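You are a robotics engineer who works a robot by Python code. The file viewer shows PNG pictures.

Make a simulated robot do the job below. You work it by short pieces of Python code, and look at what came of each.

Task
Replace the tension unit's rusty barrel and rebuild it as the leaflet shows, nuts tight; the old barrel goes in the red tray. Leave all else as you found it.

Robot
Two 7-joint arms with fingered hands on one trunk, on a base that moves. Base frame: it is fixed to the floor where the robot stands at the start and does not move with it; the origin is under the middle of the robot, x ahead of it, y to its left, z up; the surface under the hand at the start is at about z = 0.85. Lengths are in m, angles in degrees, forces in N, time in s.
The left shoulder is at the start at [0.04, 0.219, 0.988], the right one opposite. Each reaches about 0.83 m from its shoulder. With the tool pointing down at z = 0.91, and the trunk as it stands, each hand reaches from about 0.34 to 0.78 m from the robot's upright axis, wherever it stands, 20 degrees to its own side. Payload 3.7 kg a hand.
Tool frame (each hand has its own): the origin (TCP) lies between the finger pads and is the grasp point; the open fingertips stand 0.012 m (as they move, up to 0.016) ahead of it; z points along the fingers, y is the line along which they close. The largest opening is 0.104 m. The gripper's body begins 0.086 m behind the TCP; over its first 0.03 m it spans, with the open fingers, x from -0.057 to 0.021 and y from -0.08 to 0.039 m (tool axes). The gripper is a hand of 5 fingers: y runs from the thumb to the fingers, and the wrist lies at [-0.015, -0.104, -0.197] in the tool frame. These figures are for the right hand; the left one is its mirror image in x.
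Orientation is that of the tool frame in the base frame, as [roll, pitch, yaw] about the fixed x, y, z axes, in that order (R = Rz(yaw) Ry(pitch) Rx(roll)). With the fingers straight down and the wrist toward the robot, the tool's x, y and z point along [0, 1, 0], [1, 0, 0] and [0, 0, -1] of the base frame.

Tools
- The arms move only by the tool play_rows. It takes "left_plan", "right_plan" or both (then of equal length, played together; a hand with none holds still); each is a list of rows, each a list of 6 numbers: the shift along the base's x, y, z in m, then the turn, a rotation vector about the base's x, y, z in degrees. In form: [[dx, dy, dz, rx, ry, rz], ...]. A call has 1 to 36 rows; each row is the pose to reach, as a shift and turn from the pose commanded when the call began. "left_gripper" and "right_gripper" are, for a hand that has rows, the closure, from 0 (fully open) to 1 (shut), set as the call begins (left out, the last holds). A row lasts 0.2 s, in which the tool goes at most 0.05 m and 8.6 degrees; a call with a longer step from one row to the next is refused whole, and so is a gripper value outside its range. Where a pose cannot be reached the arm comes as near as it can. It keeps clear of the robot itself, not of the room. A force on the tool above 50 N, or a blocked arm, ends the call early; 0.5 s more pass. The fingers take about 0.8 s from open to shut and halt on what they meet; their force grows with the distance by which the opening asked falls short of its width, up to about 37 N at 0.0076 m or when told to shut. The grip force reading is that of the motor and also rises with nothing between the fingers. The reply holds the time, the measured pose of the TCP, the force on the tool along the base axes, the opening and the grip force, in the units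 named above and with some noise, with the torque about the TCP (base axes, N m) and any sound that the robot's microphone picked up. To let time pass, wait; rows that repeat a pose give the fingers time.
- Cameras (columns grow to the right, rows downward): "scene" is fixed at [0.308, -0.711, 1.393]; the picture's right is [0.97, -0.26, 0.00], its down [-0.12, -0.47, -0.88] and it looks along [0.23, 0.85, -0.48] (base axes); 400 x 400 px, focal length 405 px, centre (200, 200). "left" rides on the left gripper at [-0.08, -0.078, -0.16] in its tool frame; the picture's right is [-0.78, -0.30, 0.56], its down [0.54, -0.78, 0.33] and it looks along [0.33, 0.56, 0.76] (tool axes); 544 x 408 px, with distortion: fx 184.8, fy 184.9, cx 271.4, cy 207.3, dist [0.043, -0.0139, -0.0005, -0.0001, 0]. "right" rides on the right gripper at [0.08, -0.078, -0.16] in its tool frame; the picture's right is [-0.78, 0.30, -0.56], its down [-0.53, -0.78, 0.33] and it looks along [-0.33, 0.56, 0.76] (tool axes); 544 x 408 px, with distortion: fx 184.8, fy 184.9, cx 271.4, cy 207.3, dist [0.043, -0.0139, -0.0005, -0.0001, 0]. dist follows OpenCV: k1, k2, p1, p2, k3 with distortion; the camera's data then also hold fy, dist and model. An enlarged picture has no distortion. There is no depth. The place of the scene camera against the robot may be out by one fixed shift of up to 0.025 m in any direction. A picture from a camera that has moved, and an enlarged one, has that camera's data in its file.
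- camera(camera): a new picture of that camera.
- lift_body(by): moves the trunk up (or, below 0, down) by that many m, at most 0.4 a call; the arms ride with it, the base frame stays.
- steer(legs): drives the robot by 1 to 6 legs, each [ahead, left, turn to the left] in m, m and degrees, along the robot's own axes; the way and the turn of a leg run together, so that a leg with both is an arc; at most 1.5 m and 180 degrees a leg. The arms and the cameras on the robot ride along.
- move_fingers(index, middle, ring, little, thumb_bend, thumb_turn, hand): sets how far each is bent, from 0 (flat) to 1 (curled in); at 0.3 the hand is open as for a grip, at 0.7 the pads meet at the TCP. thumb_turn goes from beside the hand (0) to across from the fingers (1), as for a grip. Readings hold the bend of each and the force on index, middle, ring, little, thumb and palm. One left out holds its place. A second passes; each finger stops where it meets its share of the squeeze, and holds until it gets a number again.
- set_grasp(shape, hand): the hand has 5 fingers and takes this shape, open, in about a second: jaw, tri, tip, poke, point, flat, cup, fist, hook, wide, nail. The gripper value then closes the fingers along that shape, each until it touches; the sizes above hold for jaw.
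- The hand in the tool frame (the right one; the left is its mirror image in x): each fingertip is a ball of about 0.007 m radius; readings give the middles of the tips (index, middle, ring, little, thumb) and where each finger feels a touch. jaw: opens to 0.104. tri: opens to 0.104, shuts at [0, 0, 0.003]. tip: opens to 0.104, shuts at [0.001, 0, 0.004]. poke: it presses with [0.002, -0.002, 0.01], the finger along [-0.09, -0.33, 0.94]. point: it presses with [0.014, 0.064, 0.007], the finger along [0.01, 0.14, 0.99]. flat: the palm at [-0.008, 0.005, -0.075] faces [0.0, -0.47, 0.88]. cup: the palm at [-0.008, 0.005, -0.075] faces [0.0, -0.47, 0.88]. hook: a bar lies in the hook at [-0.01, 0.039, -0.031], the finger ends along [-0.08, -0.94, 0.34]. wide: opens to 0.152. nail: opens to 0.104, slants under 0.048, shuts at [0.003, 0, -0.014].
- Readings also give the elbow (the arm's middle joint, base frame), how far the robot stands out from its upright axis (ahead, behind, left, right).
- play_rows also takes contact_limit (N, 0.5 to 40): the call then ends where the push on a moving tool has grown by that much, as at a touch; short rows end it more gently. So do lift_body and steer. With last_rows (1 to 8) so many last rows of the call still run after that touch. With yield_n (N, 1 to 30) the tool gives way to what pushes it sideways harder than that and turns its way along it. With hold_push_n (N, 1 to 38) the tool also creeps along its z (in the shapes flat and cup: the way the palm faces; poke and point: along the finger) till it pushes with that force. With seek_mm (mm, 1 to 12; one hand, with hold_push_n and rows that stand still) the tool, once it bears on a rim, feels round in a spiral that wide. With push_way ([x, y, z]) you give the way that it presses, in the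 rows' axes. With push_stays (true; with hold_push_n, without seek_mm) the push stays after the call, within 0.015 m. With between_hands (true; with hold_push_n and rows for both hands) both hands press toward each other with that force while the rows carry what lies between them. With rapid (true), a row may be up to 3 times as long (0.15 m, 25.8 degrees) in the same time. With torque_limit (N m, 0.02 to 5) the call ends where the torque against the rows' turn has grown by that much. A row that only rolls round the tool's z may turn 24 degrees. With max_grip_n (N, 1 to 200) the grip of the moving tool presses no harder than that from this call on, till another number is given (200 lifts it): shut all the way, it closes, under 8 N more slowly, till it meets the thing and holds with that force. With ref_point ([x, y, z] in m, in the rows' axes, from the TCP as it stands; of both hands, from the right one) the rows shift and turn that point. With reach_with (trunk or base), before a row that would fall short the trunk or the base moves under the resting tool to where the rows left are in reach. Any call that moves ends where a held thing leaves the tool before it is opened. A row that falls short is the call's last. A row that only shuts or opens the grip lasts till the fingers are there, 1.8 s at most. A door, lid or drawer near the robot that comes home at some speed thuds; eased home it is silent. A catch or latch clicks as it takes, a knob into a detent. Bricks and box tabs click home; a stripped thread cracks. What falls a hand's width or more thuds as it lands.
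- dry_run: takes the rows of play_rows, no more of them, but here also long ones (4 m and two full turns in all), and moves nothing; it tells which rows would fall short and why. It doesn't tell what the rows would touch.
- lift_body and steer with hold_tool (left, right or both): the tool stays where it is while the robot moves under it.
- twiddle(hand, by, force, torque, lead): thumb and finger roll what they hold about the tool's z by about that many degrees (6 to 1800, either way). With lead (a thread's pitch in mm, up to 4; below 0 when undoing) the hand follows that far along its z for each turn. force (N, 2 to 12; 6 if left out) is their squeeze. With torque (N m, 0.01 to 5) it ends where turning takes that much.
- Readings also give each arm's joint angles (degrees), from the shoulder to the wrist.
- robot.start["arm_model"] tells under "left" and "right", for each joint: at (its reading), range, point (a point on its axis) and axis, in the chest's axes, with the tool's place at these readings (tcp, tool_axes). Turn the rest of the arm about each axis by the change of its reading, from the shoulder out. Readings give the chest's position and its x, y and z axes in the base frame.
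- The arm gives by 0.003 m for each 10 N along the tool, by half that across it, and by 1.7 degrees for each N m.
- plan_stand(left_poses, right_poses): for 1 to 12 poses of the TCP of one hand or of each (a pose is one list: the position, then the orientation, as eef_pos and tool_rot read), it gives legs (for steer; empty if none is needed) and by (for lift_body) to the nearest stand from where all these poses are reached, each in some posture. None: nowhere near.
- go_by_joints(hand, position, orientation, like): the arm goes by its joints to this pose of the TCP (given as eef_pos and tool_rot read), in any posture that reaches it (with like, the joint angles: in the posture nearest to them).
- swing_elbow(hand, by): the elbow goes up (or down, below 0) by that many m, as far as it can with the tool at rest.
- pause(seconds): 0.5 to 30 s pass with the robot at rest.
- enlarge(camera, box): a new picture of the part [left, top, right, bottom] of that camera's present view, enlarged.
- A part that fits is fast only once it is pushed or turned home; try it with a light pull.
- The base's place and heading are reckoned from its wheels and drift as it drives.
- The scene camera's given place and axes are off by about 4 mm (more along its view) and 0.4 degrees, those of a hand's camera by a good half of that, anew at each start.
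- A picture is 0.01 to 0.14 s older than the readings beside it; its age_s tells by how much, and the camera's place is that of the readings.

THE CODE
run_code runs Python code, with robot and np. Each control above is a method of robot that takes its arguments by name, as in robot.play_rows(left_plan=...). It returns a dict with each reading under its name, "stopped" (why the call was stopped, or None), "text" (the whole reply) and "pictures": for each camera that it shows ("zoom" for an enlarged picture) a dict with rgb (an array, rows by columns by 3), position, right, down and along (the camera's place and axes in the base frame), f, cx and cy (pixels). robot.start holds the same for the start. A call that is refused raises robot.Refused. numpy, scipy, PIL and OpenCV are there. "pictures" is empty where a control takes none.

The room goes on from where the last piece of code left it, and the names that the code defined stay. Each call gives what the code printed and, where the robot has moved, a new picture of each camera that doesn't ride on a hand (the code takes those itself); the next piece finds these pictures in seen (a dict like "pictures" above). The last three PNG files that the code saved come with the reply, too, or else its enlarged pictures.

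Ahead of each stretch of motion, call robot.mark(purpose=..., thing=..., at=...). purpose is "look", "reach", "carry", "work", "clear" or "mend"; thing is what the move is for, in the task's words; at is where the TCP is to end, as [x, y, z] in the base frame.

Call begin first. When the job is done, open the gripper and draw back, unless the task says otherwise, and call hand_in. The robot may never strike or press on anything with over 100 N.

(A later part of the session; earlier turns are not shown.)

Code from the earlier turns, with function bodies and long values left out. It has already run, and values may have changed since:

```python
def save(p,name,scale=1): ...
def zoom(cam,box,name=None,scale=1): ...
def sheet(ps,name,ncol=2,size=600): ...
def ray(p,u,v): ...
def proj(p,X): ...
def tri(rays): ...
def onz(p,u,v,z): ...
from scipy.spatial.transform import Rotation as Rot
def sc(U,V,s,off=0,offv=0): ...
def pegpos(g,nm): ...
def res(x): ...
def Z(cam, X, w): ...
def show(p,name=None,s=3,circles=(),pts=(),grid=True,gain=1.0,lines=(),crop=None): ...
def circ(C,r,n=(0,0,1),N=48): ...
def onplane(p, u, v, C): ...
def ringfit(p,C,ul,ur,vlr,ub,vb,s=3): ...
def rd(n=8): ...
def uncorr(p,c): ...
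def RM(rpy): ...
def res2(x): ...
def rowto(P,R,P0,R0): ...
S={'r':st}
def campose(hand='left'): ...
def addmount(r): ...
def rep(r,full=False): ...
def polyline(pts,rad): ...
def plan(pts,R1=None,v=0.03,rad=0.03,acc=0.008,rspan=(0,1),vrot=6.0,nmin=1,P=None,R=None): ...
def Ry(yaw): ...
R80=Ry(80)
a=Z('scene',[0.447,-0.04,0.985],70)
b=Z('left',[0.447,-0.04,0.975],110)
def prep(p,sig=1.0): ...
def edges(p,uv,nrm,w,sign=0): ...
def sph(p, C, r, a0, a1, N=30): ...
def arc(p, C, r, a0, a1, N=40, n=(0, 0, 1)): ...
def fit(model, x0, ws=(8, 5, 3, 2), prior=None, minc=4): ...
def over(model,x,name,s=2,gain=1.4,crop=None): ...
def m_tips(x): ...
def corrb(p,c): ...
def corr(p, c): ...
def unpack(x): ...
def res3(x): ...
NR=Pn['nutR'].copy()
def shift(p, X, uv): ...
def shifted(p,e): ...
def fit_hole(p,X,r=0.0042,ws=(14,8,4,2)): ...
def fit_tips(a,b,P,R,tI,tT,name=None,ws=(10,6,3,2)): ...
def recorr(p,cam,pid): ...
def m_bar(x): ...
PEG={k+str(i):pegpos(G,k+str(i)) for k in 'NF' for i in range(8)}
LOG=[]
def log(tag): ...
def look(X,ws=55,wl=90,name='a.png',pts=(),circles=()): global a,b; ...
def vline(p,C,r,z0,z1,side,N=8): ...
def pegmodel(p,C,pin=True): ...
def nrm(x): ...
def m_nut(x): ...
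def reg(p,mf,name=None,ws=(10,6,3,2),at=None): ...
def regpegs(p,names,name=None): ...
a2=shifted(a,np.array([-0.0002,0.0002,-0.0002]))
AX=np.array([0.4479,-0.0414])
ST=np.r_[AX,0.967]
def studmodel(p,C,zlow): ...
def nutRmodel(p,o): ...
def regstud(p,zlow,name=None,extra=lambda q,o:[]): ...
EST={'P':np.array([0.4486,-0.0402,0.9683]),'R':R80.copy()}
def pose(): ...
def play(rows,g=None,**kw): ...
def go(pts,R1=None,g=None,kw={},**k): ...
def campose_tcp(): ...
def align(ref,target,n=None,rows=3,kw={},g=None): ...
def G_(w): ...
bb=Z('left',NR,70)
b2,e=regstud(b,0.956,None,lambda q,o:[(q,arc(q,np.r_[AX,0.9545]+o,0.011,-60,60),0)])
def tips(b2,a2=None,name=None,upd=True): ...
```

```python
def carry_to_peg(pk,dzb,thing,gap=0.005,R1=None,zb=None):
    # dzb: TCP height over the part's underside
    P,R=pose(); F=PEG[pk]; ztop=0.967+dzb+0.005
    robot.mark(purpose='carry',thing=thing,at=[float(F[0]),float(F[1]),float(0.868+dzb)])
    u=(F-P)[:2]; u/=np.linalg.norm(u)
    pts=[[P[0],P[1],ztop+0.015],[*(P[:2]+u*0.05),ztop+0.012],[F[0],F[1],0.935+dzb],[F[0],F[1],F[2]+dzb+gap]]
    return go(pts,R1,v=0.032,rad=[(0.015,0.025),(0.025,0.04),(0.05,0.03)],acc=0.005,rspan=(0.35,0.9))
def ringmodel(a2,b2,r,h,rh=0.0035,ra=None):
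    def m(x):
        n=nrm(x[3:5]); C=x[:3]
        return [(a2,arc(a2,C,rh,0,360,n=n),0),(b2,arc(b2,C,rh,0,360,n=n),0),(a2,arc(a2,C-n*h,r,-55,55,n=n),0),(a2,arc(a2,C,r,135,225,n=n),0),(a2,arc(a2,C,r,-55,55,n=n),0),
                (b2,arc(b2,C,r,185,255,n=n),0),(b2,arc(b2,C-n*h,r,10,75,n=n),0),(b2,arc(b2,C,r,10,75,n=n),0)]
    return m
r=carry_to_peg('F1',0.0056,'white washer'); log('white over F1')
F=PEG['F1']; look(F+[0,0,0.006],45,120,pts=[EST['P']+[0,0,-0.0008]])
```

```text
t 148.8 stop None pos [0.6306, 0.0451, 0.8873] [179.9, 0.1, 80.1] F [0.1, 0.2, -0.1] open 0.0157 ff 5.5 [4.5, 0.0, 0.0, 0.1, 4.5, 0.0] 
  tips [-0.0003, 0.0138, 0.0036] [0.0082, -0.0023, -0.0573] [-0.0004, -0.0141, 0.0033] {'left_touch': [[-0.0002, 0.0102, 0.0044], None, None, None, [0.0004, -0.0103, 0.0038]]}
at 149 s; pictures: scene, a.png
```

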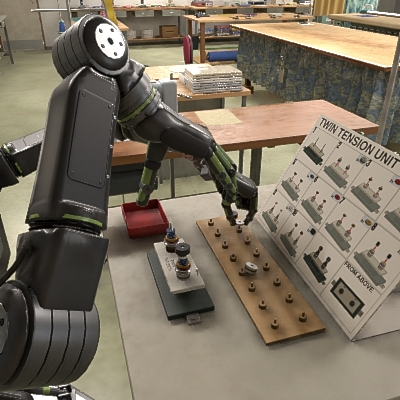

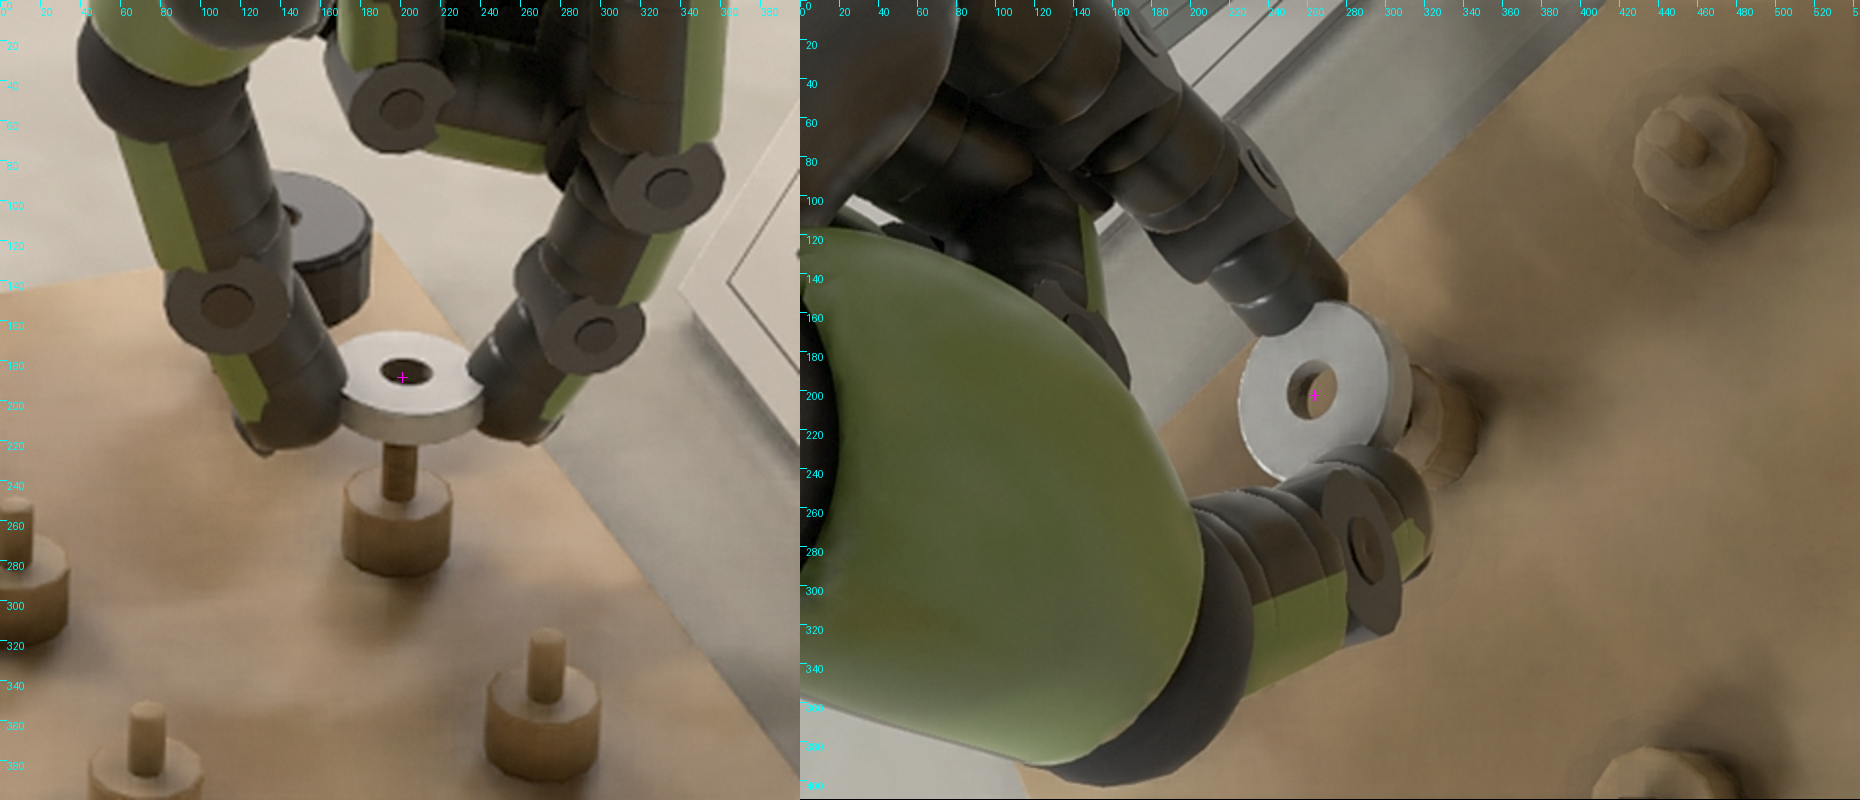

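```python
def regpegs2(p,pk,others,name=None):
    def mf(q,o):
        out=sum([pegmodel(q,PEG[n]+o) for n in others],[])
        out+=[(q,arc(q,PEG[pk]+o-[0,0,0.0177],0.0074,-10,70,N=16),0)]
        return out
    return reg(p,mf,name,at=PEG[pk])
def regscene(p,pk,others):
    def mf(q,o):
        C=PEG[pk]+o
        return sum([pegmodel(q,PEG[n]+o) for n in others],[])+[(q,arc(q,C-[0,0,0.0177],0.0074,-90,90,N=30),0),(q,arc(q,C-[0,0,0.0085],0.0074,-90,90,N=30),0)]
    return reg(p,mf,None,at=PEG[pk],ws=(5,3,2))
def meas_peg(pk,others,r,h,X0,rh=0.0035,model=None,ws=(10,6,3,2)):
    global a2,b2
    b2,e=regpegs2(b,pk,others); a2,e2=regscene(a,pk,[]); print('shifts',e,e2)
    m=(model or ringmodel)(a2,b2,r,h,rh)
    x=fit(m,np.r_[X0,0,0],ws=ws,prior=[.02,.02,.02,.0005,.0005]); n=nrm(x[3:5]); over(m,x,'a.png',1.9)
    bot=x[:3]-h*n; print('top',x[:3],'n',n,'rms',round(fit.rms,2),'bottom-peg (mm)',(bot-PEG[pk])*1000,'bottom-tcp',(bot-EST['P'])*1000)
    return bot,n
bot,n=meas_peg('F1',['F2'],0.011,0.0048,EST['P']+[0,0,-0.0003])
```

```text
shifts [-0.0002  0.0005  0.0001] [-0.0003  0.     -0.0001]
top [0.6301 0.0463 0.8868] n [0.0369 0.0246 0.999 ] rms 0.24 bottom-peg (mm) [0.1922 0.3218 5.4579] bottom-tcp [ 0.1922  0.3218 -5.1421]
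at 149 s; pictures: a.png
```

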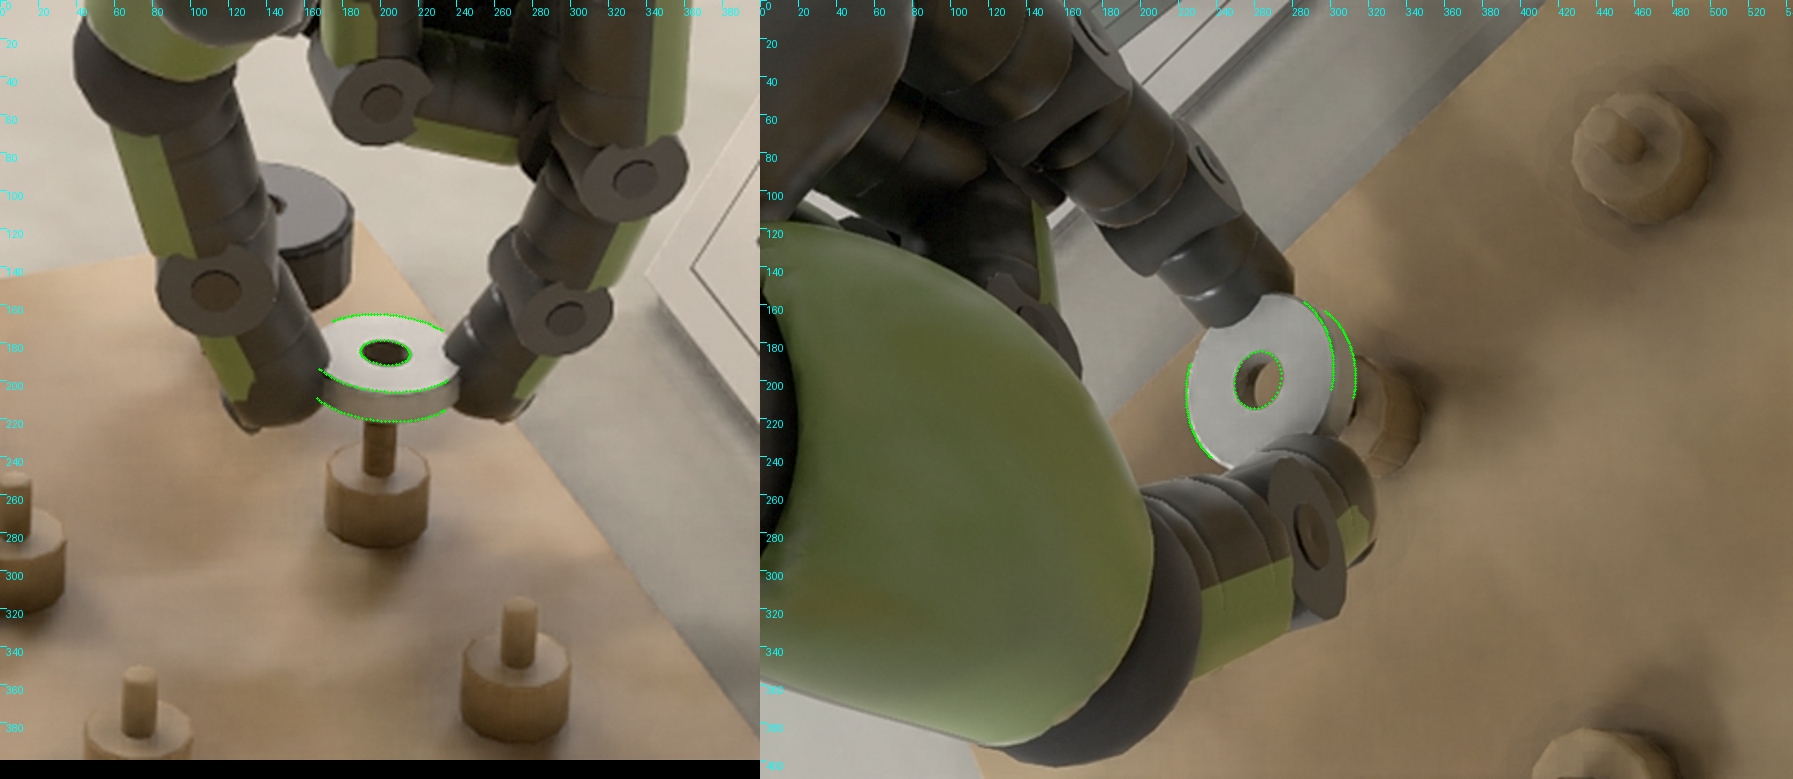

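```python
def set_down(bot,pk,thing,w_open,n=None):
    F=PEG[pk]; d=F-bot; dz=0.868+0.0002-bot[2]; N=max(4,int(np.ceil(abs(dz)/0.0035))); 
    rows=[]; P,R=pose(); rv=np.zeros(3)
    if n is not None:
        ax=np.cross(n,[0,0,1]); rv=np.degrees(ax/np.linalg.norm(ax)*np.arcsin(np.linalg.norm(ax)))
    for i in range(1,N+1):
        t=i/N; k=min(1,i/1.5); rows.append(np.r_[d[0]*k,d[1]*k,dz*(0.4*t+0.6*(3*t*t-2*t**3)),rv*min(1,i/2)])
    r=play(rows,contact_limit=2.5,ref_point=list(map(float,bot-P)))
    return r
def release(thing,w,at=None):
    robot.mark(purpose='clear',thing=thing,at=list(map(float,EST['P']+[0,0,0.03])))
    return play([[0,0,0,0,0,0]],g=G_(w))
def back_to_stud(z,thing,R1=None,g=None):
    P,R=pose(); u=(AX-P[:2]); u/=np.linalg.norm(u)
    robot.mark(purpose='reach',thing=thing,at=[float(AX[0]),float(AX[1]),float(z)])
    return go([[P[0],P[1],0.935],[*(AX-u*0.06),0.997],[*AX,0.997],[*AX,z]],R1 if R1 is not None else R80,g=g,v=0.04,rad=[(0.04,0.04),(0.04,0.03),(0.03,0.02)],acc=0.006,rspan=(0.15,0.7))
r=set_down(bot,'F1','white washer',0.034)
if not r['stopped']:
    release('white washer',0.034)
    back_to_stud(0.947,'spring')
    look(np.r_[AX,0.945],55,110)
    bb=Z('left',NR,70); e=reg(bb,nutRmodel,at=NR)[1]; print(e)
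    b2,e=regstud(b,0.952); print(e)
    I,T=tips(b2,name='a.png')
else: look(F,45,120)
```

```text
t 149.9 stop None pos [0.6294, 0.0455, 0.8722] [179.9, 0.0, 80.1] F [0.3, 1.1, 1.5] open 0.0144 ff 4.9 [4.6, 0.0, 0.0, 0.0, 4.0, 0.1] 
  tips [-0.0003, 0.0138, 0.0036] [0.0082, -0.0023, -0.0573] [-0.0004, -0.0141, 0.0033] {'left_touch': [[0.0007, 0.0108, 0.0041], None, None, None, [0.0004, -0.0107, 0.0029]]}
t 151.4 stop None pos [0.6293, 0.0453, 0.8724] [179.9, 0.0, 80.1] F [-0.5, 0.0, -0.1] open 0.0331 ff 0.1 [0.1, 0.1, 0.0, 0.0, 0.1, 0.1] 
  tips [0.0001, 0.0245, 0.0041] [0.0084, -0.0039, -0.0468] [0.0001, -0.0245, 0.0032] {}
t 155.5 stop None pos [0.4477, -0.0412, 0.9462] [179.9, 0.0, 80.1] F [0.0, 0.7, -0.3] open 0.0331 ff 0.0 [0.0, 0.0, 0.0, 0.0, 0.1, 0.1] 
  tips [0.0001, 0.0245, 0.0041] [0.0084, -0.0039, -0.0468] [0.0001, -0.0245, 0.0032] {}
[-0.0001  0.0005 -0.0002]
[-0.0007  0.0009 -0.    ]
vision I [ 0.4706 -0.045   0.9425] T [ 0.4212 -0.0362  0.9438] -> tcp [ 0.4459 -0.0407  0.9468]  est [ 0.4479 -0.0414  0.947 ]  read [ 0.4477 -0.0412  0.9462]  cam [ 0.4473 -0.0414  0.9461]
at 156 s; pictures: scene, a.png
```

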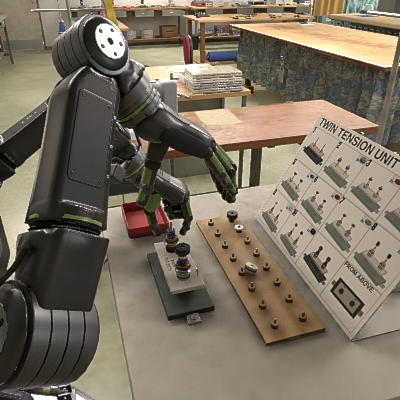

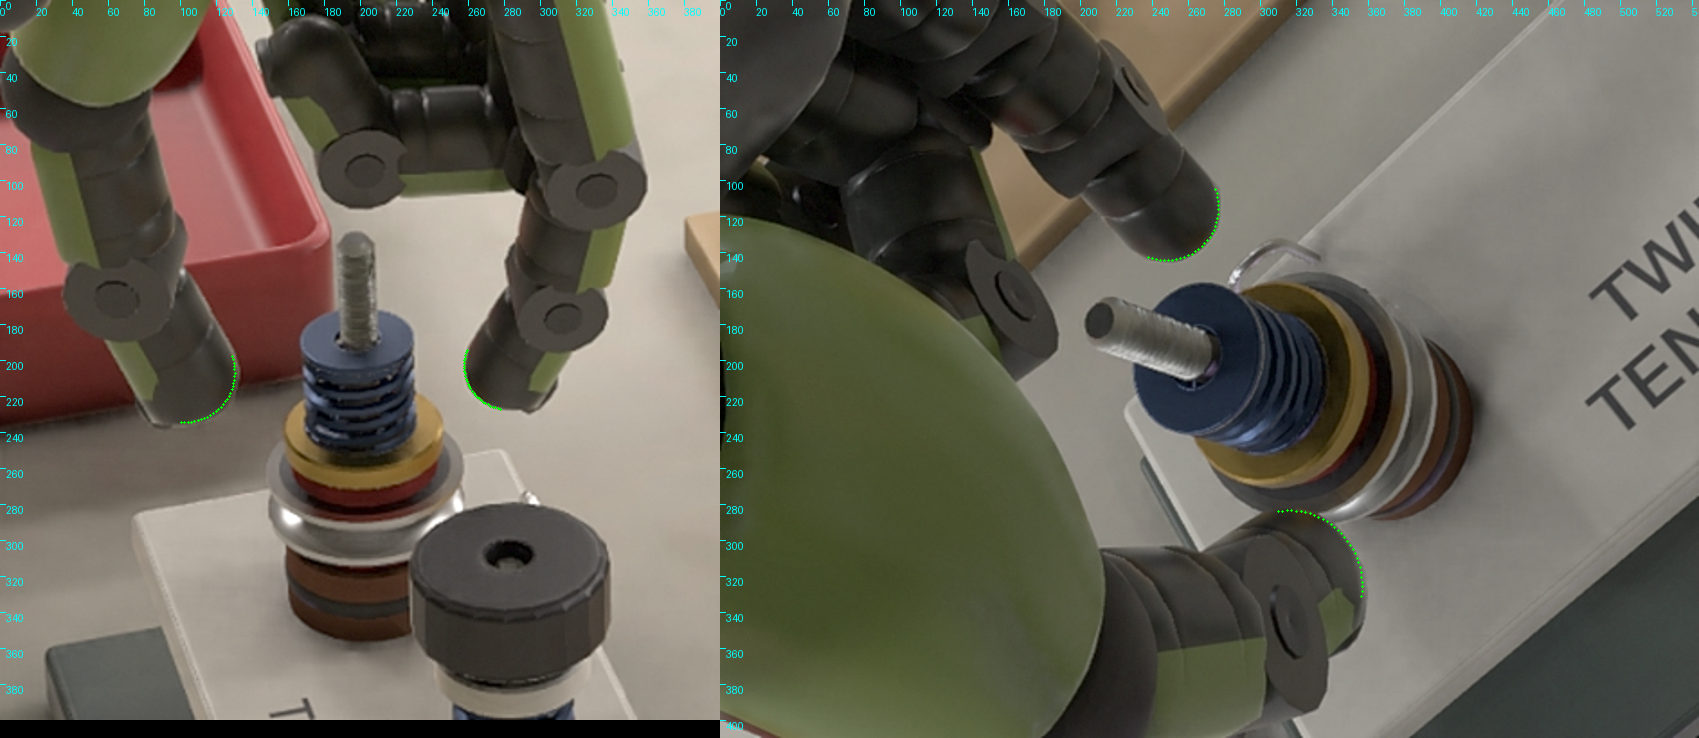

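```python
EST['P']=np.array([0.4467,-0.0411,0.9466])
def pinch(target,force=5):
    d=np.array(target)-EST['P']; return play([np.r_[d,0,0,0]],g=1.0,max_grip_n=force)
r=pinch(np.r_[AX,0.9466])
print(r['left_touch'])
if 0.006<r['left_opening']<0.02:
    r=carry_to_peg('F2',0.9466-0.9326,'spring'); F=PEG['F2']
    look(F+[0,0,0.012],45,120,pts=[EST['P']+[0,0,0.003]])
    bot,n=meas_peg('F2',['F3'],0.0085,0.017,EST['P']+[0,0,0.003])
```

```text
t 156.2 stop None pos [0.449, -0.0435, 0.9453] [179.9, 0.0, 80.1] F [0.5, -1.0, 0.1] open 0.015 ff 0.1 [0.3, 0.0, 0.0, 0.0, 0.2, 0.0] 
  tips [-0.0007, 0.0151, 0.0043] [0.0084, -0.0039, -0.0468] [-0.0003, -0.0168, 0.0031] {}
Traceback (most recent call last):
  File "code38", line 6, in <module>
    print(r['left_touch'])
          ~^^^^^^^^^^^^^^
KeyError: 'left_touch'
at 156 s; pictures: scene
```

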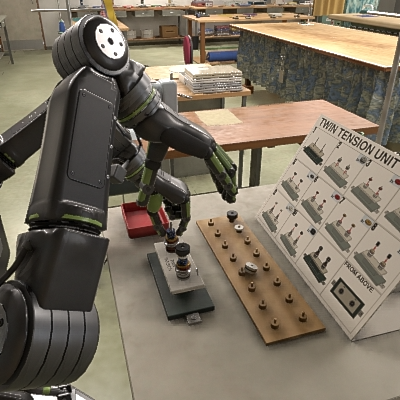

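```python
r=play([[0,0,0,0,0,0]])
look(np.r_[AX,0.945],55,110)
```

```text
t 156.9 stop None pos [0.449, -0.0434, 0.9453] [179.9, 0.0, 80.1] F [1.0, 0.1, -0.4] open 0.012 ff 5.0 [5.8, 0.0, 0.2, 0.0, 5.5, 0.0] 
  tips [-0.0005, 0.0113, 0.004] [0.008, -0.0035, -0.0505] [0.0005, -0.0156, 0.0034] {'left_touch': [[-0.0008, 0.007, 0.0039], None, None, None, [-0.001, -0.009, 0.0023]]}
at 157 s; pictures: scene, a.png
```

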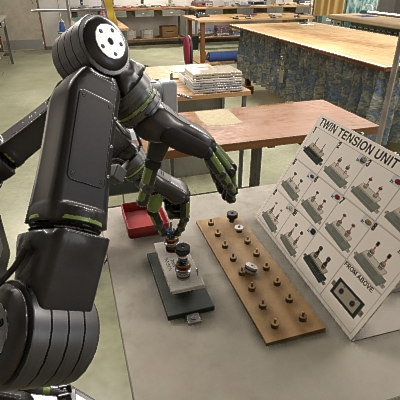

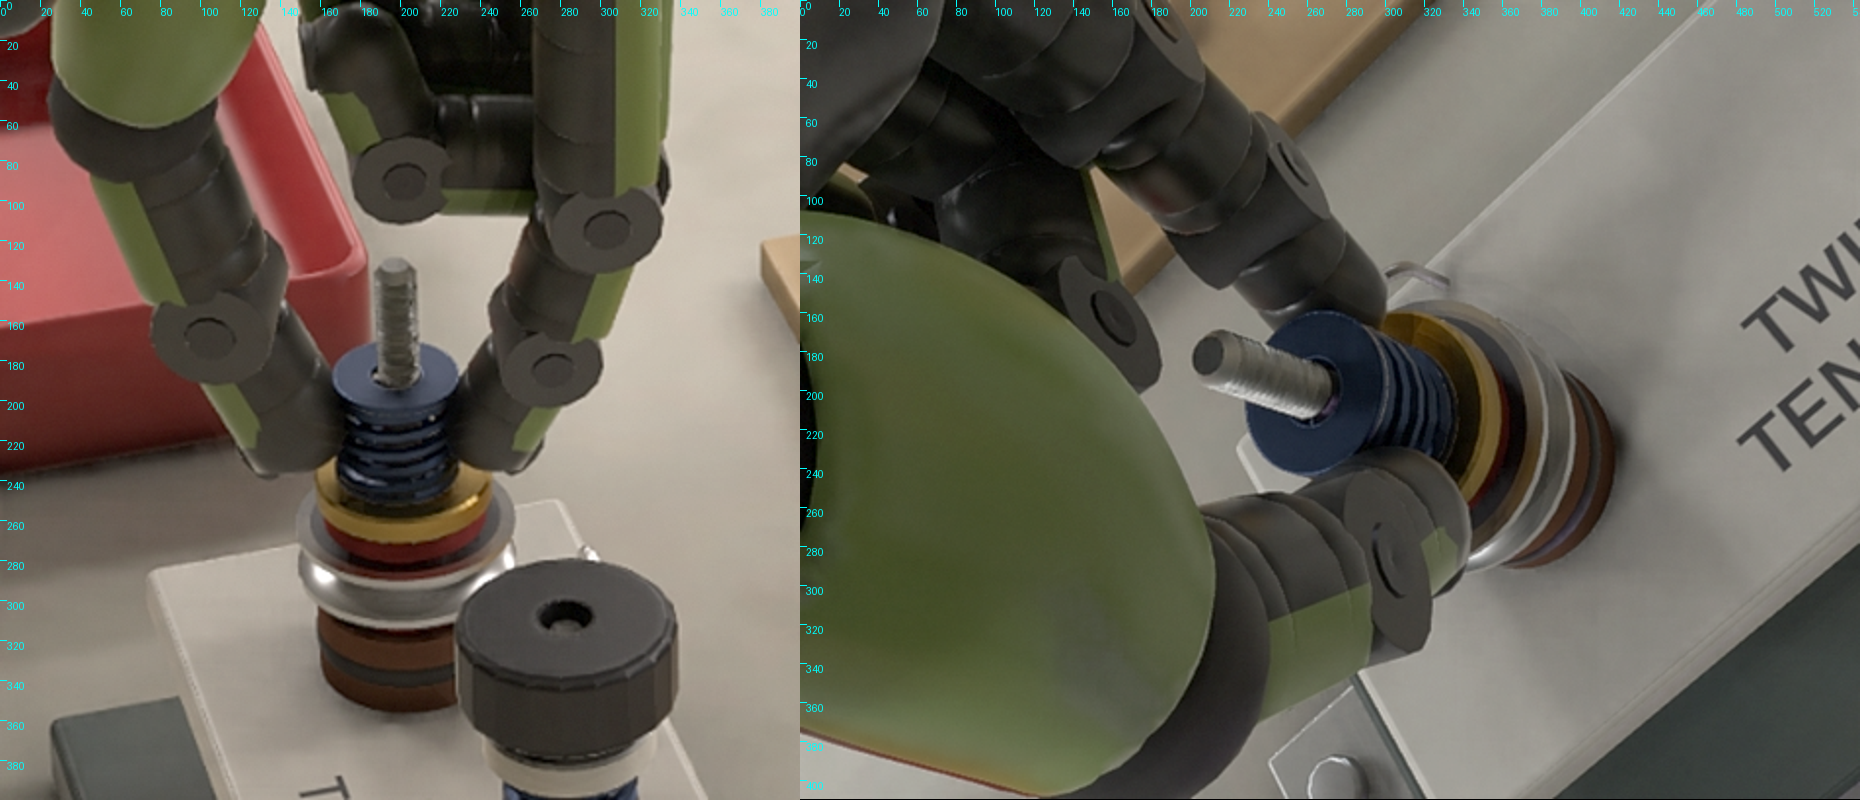

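```python
def pinch(target,force=5):
    d=np.array(target)-EST['P']
    r=play([np.r_[d,0,0,0]]*(1 if np.linalg.norm(d)<0.0005 else 5),g=1.0,max_grip_n=force)
    if 'left_touch' not in r or r['left_finger_force']<force*0.6: r=play([[0]*6])
    return r
r=carry_to_peg('F2',0.9466-0.9326,'spring'); F=PEG['F2']
look(F+[0,0,0.012],45,120,pts=[EST['P']+[0,0,0.003]])
bot,n=meas_peg('F2',['F3'],0.0085,0.017,EST['P']+[-0.001,0,0.003])
```

```text
t 161.1 stop None pos [0.6327, -0.0071, 0.895] [179.9, 0.0, 80.1] F [0.6, -0.7, 0.5] open 0.0121 ff 4.5 [5.6, 0.1, 0.0, 0.1, 5.5, 0.0] 
  tips [-0.0005, 0.0113, 0.004] [0.0077, -0.0025, -0.057] [-0.0004, -0.0151, 0.0028] {'left_touch': [[-0.0002, 0.0074, 0.004], None, None, None, [-0.0011, -0.0097, 0.0029]]}
shifts [0.0003 0.0001 0.0002] [-0.0003  0.0001 -0.0001]
top [ 0.6309 -0.0051  0.8997] n [-0.0044 -0.0187  0.9998] rms 0.43 bottom-peg (mm) [-0.8892 -0.5643  6.1597] bottom-tcp [ -0.8892  -0.5643 -12.8403]
at 161 s; pictures: scene, a.png
```

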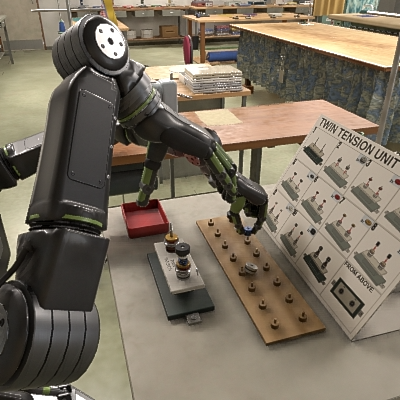

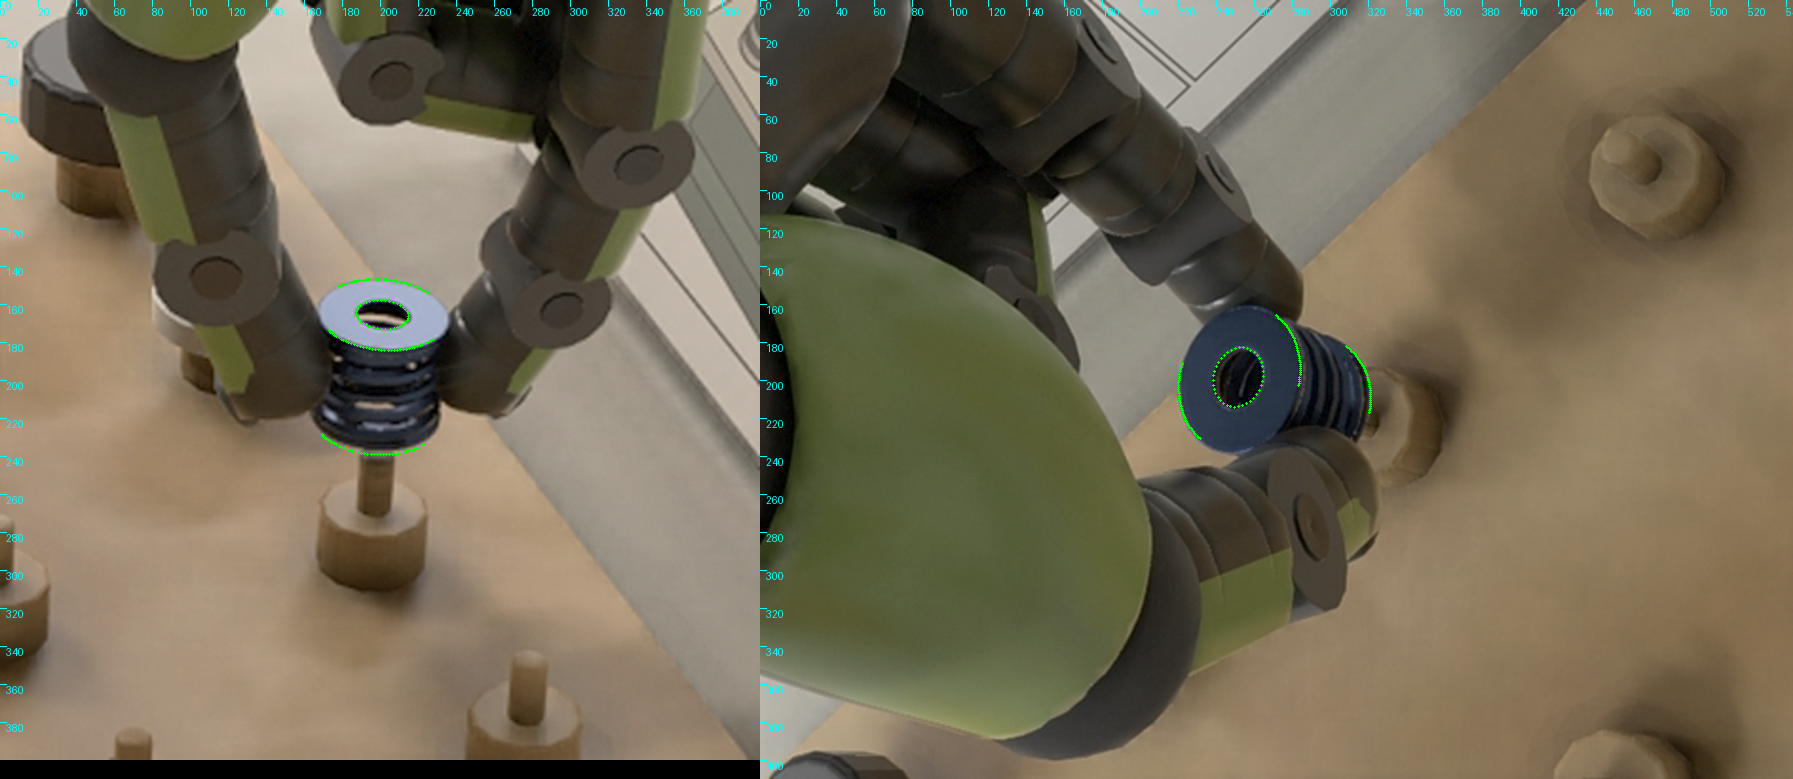

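```python
def check_stud(zc,zlow,ws=55,wl=110):
    global b2,I,T
    look(np.r_[AX,zc],ws,wl)
    bb=Z('left',NR,70); e1=reg(bb,nutRmodel,at=NR)[1]
    b2,e=regstud(b,zlow); print('reg',e1,e)
    I,T=tips(b2,name='a.png',upd=False); P,R=pose()
    tI,tT=np.array(S['r']['left_fingertips'][0]),np.array(S['r']['left_fingertips'][4])
    v=(I+T)/2-R@(tI+tT)/2+R@np.array([0,0.0005,0])
    rd_=(np.array(S['r']['left_eef_pos'])+campose_tcp())/2
    EST['P']=0.5*v+0.25*P+0.25*rd_; print('-> est',EST['P'])
r=set_down(bot+[0,0,0.001],'F2','spring',0.036)
if not r['stopped']:
    release('spring',0.038)
    back_to_stud(0.936,'brass washer')
    check_stud(0.938,0.94)
else: look(F,45,120)
```

```text
t 162.6 stop None pos [0.633, -0.0034, 0.8816] [179.9, 0.0, 80.1] F [0.1, 0.0, -0.1] open 0.0121 ff 4.7 [5.6, 0.0, 0.1, 0.0, 5.7, 0.0] 
  tips [-0.0005, 0.0113, 0.004] [0.0077, -0.0025, -0.057] [-0.0004, -0.0151, 0.0028] {'left_touch': [[-0.0006, 0.0065, 0.0041], None, None, None, [-0.0007, -0.0101, 0.0026]]}
t 164.1 stop None pos [0.6331, -0.0032, 0.8815] [179.9, 0.0, 80.1] F [-0.9, -0.4, -0.7] open 0.0391 ff 0.0 [0.1, 0.1, 0.0, 0.0, 0.0, 0.1] 
  tips [-0.0004, 0.0262, 0.0038] [0.0091, -0.0027, -0.0478] [-0.0003, -0.0268, 0.0032] {}
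t 168.2 stop None pos [0.4478, -0.0416, 0.9353] [179.9, 0.0, 80.1] F [0.5, 0.3, 0.4] open 0.0391 ff 0.0 [0.0, 0.1, 0.0, 0.0, 0.0, 0.0] 
  tips [-0.0004, 0.0262, 0.0038] [0.0092, -0.004, -0.0466] [-0.0003, -0.0268, 0.0032] {}
reg [-0.0001  0.001  -0.0002] [-0.0006  0.0019  0.0006]
vision I [ 0.4741 -0.0449  0.9334] T [ 0.422  -0.035   0.9332] -> tcp [ 0.4484 -0.0397  0.9368]  est [ 0.4479 -0.0414  0.936 ]  read [ 0.4478 -0.0416  0.9353]  cam [ 0.4489 -0.0419  0.9359]
-> est [ 0.4485 -0.0407  0.9363]
at 168 s; pictures: scene, a.png
```

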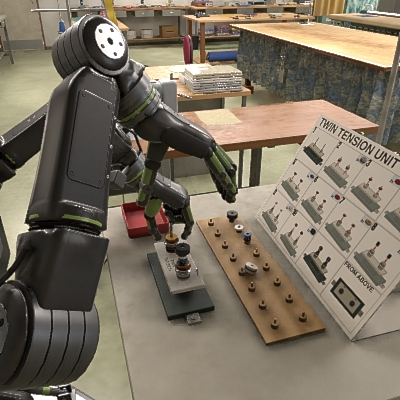

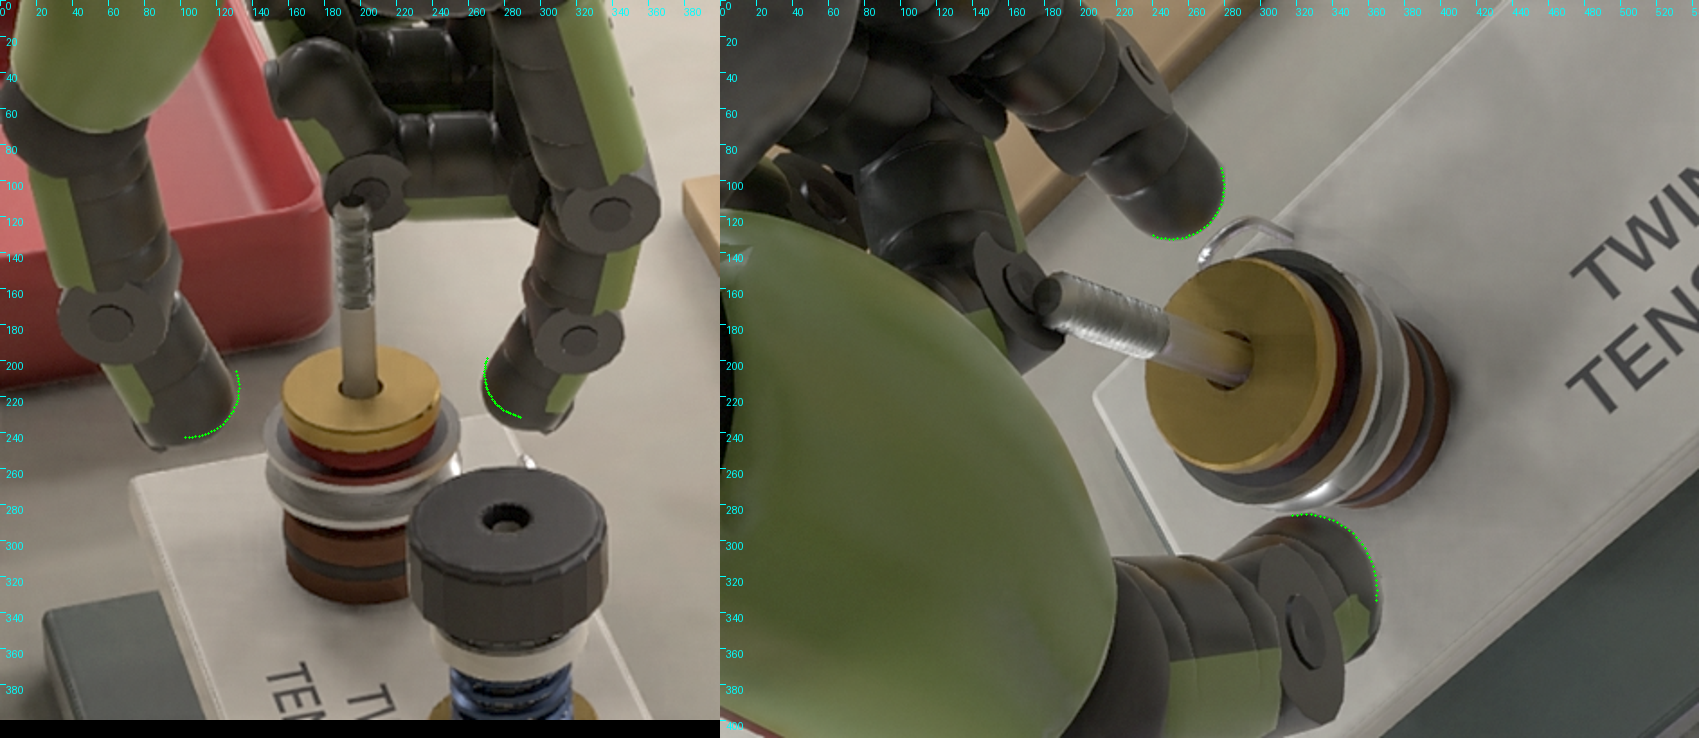

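```python
P,R=pose()
J,e=tri([ray(a,205,105.5),ray(b2,165,160)]); print('middle joint face',R.T@(J-P),e)
print('stud top in tool',R.T@(ST-P))
def fit_tips(a,b,P,R,tI,tT,name=None,ws=(6,4,2,2)):
    def m(x):
        I,Tb=P+R@tI+x[0:3]+x[3:6],P+R@tT+x[0:3]-x[3:6]
        return [(a,sph(a,I,0.007,105,190),1),(a,sph(a,Tb,0.0080,-10,80),1),(b,sph(b,I,0.0068,-20,110),1),(b,sph(b,Tb,0.0079,-100,10),1)]
    x=fit(m,np.zeros(6),ws=ws,prior=[.003]*3+[.0002]*3)
    if name: over(m,x,name,1.8)
    return P+R@tI+x[0:3]+x[3:6],P+R@tT+x[0:3]-x[3:6]
def basemodel(q,o,zt=None):
    C=np.r_[AX,0]+o; out=[(q,arc(q,C+[0,0,0.9009],0.0129,-10,70),0)]
    if zt: out+=[(q,vline(q,C,0.0029,zt+0.004+o[2],0.948+o[2],s_,N=20),0) for s_ in(1,-1)]
    return out
b2,e=reg(b,lambda q,o:basemodel(q,o,0.9335)+[(q,arc(q,np.r_[AX,0.9332]+o,0.0123,0,360),0)],'b.png',at=np.r_[AX,0.93]); print(e)
EST['P']=np.array([0.4479,-0.0414,0.936]); I,T=tips(b2,name='a.png',upd=False)
```

```text
middle joint face [ 0.0032  0.0028 -0.0314] [np.float64(0.0010517806312740153), np.float64(0.001051780631273972)]
stud top in tool [-0.0008 -0.0005 -0.0307]
[-0.0017  0.0011 -0.0005]
vision I [ 0.4735 -0.0455  0.9318] T [ 0.4205 -0.036   0.9332] -> tcp [ 0.4473 -0.0405  0.936 ]  est [ 0.4479 -0.0414  0.936 ]  read [ 0.4478 -0.0416  0.9353]  cam [ 0.4489 -0.0419  0.9359]
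at 168 s; pictures: b.png, a.png
```

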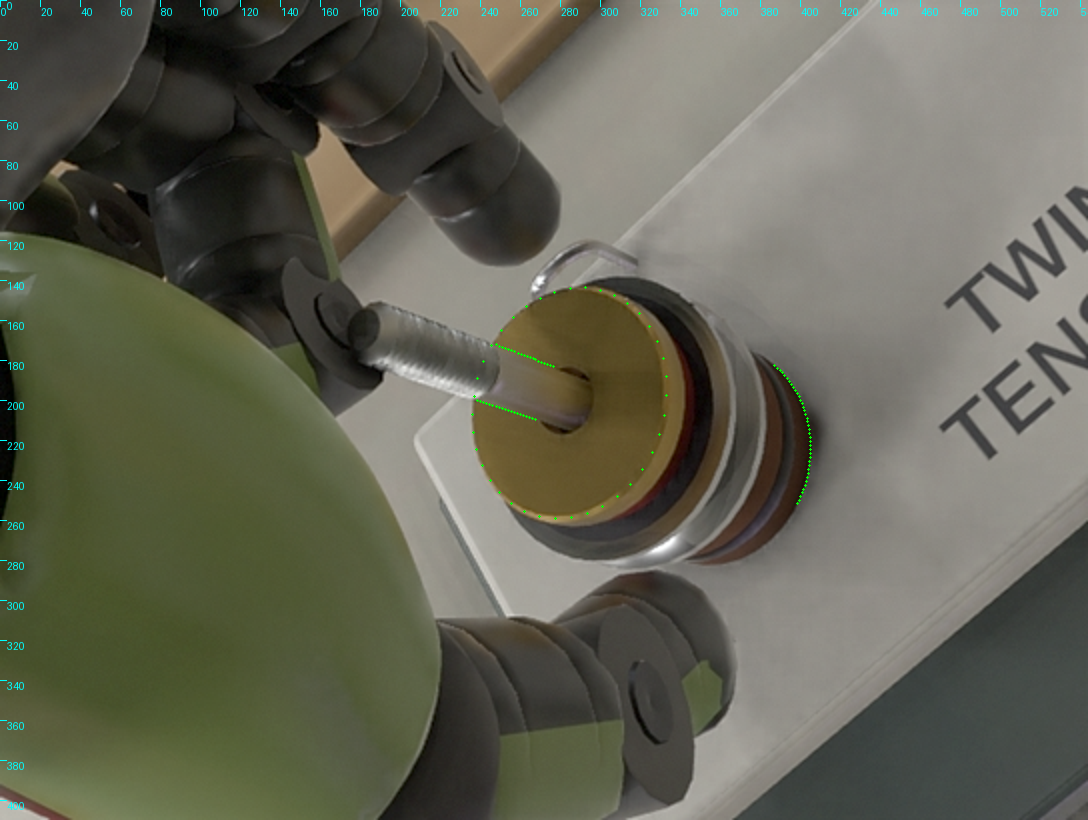

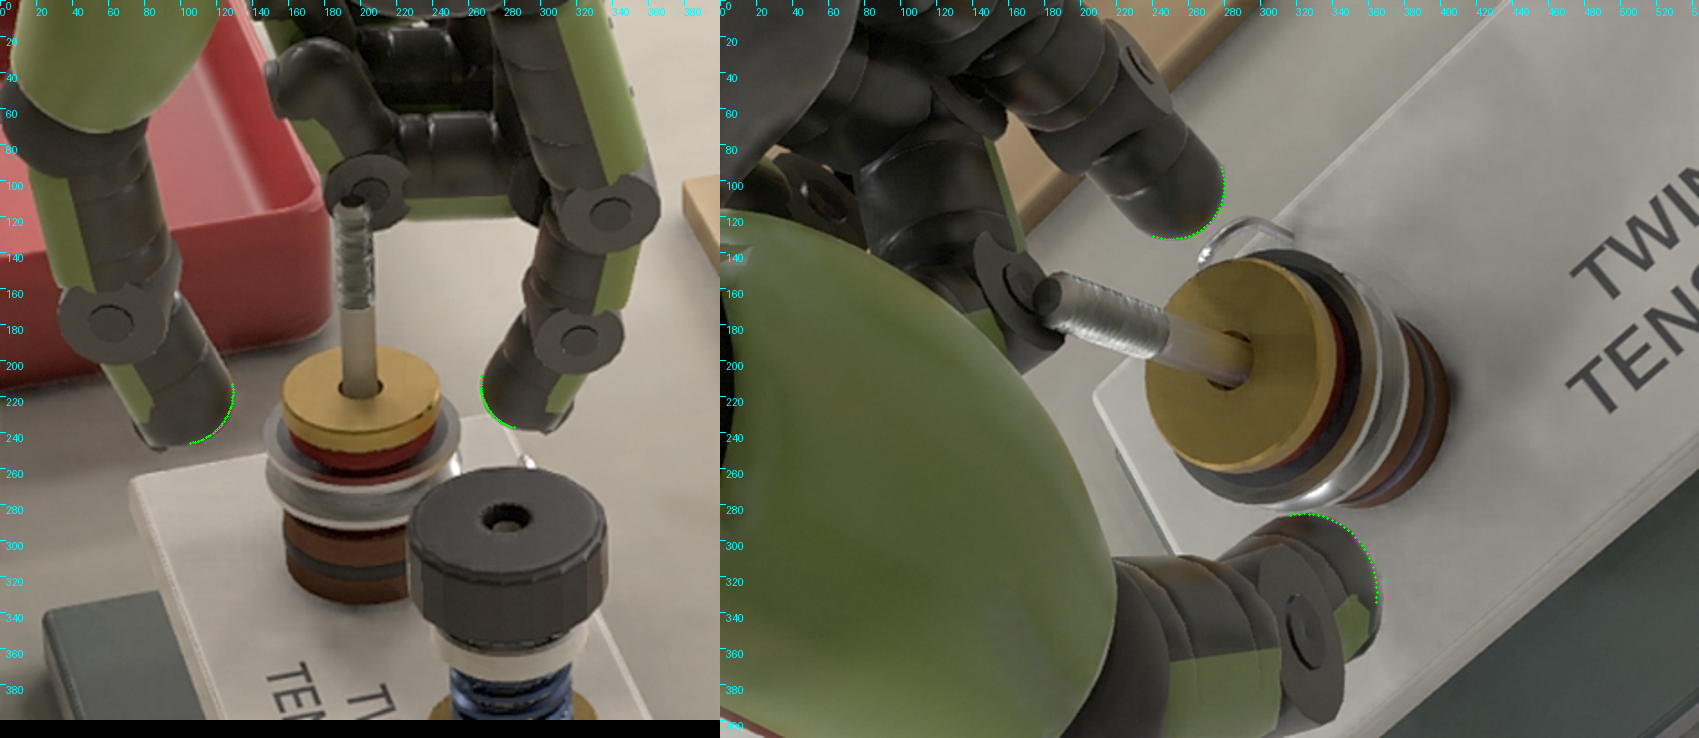

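```python
def Rl(yaw,lean): return Ry(yaw)@Rot.from_euler('y',-lean,degrees=True).as_matrix()
RL=Rl(80,14); print(RL)
TIPC=np.array([0,0,0.0034])
def tcp_for(c,R): return np.array(c)-R@TIPC
P,R=pose()
print(robot.dry_run(left_plan=[rowto(X,RL,P,R) for X in ([0.448,-0.041,0.936],[0.448,-0.041,0.91],[0.448,-0.041,1.0],[0.634,-0.054,0.873],[0.572,0.093,0.873],[0.579,-0.056,0.873])])['text'])
EST['P']=np.array([0.4477,-0.0410,0.936])
robot.mark(purpose='reach',thing='brass washer',at=list(map(float,tcp_for(np.r_[AX,0.9322],RL))))
go([tcp_for(np.r_[AX,0.9322],RL)],RL,vrot=5)
def check_stud(zc,zt,rtop=None,ws=55,wl=110):
    global b2,I,T
    look(np.r_[AX,zc],ws,wl)
    b2,e=reg(b,lambda q,o:basemodel(q,o,zt)+([(q,arc(q,np.r_[AX,zt-0.0002]+o,rtop,0,360),0)] if rtop else []),'b.png',at=np.r_[AX,zc]); print('reg',e)
    I,T=tips(b2,name='a.png',upd=False); P,R=pose()
    tI,tT=np.array(S['r']['left_fingertips'][0]),np.array(S['r']['left_fingertips'][4])
    v=(I+T)/2-R@(tI+tT)/2
    rd_=(np.array(S['r']['left_eef_pos'])+campose_tcp())/2
    EST['P']=0.6*v+0.2*P+0.2*rd_; print('-> est',EST['P'],'pinch centre',EST['P']+R@TIPC)
check_stud(0.938,0.9335,0.0123)
```

```text
[[ 0.1685  0.9848 -0.042 ]
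 [ 0.9556 -0.1736 -0.2382]
 [-0.2419  0.     -0.9703]]
every row is in reach
left fingertips at the last pose, as now bent (base frame): [[0.605, -0.063, 0.869], [0.579, -0.037, 0.916], [0.579, -0.019, 0.92], [0.58, -0.007, 0.924], [0.553, -0.053, 0.87]]
t 169.5 stop None pos [0.4485, -0.0418, 0.9348] [-180.0, 13.4, 80.1] F [0.0, -0.3, -0.6] open 0.0391 ff 0.1 [0.0, 0.0, 0.0, 0.0, 0.0, 0.0] 
  tips [-0.0004, 0.0262, 0.0038] [0.0092, -0.004, -0.0466] [-0.0003, -0.0268, 0.0032] {}
reg [ 0.0005 -0.0005  0.0002]
vision I [ 0.4744 -0.0463  0.9323] T [ 0.4214 -0.0364  0.9338] -> tcp [ 0.4484 -0.0402  0.9364]  est [ 0.448  -0.0406  0.9355]  read [ 0.4485 -0.0418  0.9348]  cam [ 0.4483 -0.04    0.9353]
-> est [ 0.4483 -0.0404  0.9359] pinch centre [ 0.4482 -0.0412  0.9326]
at 169 s; pictures: scene, b.png, a.png
```

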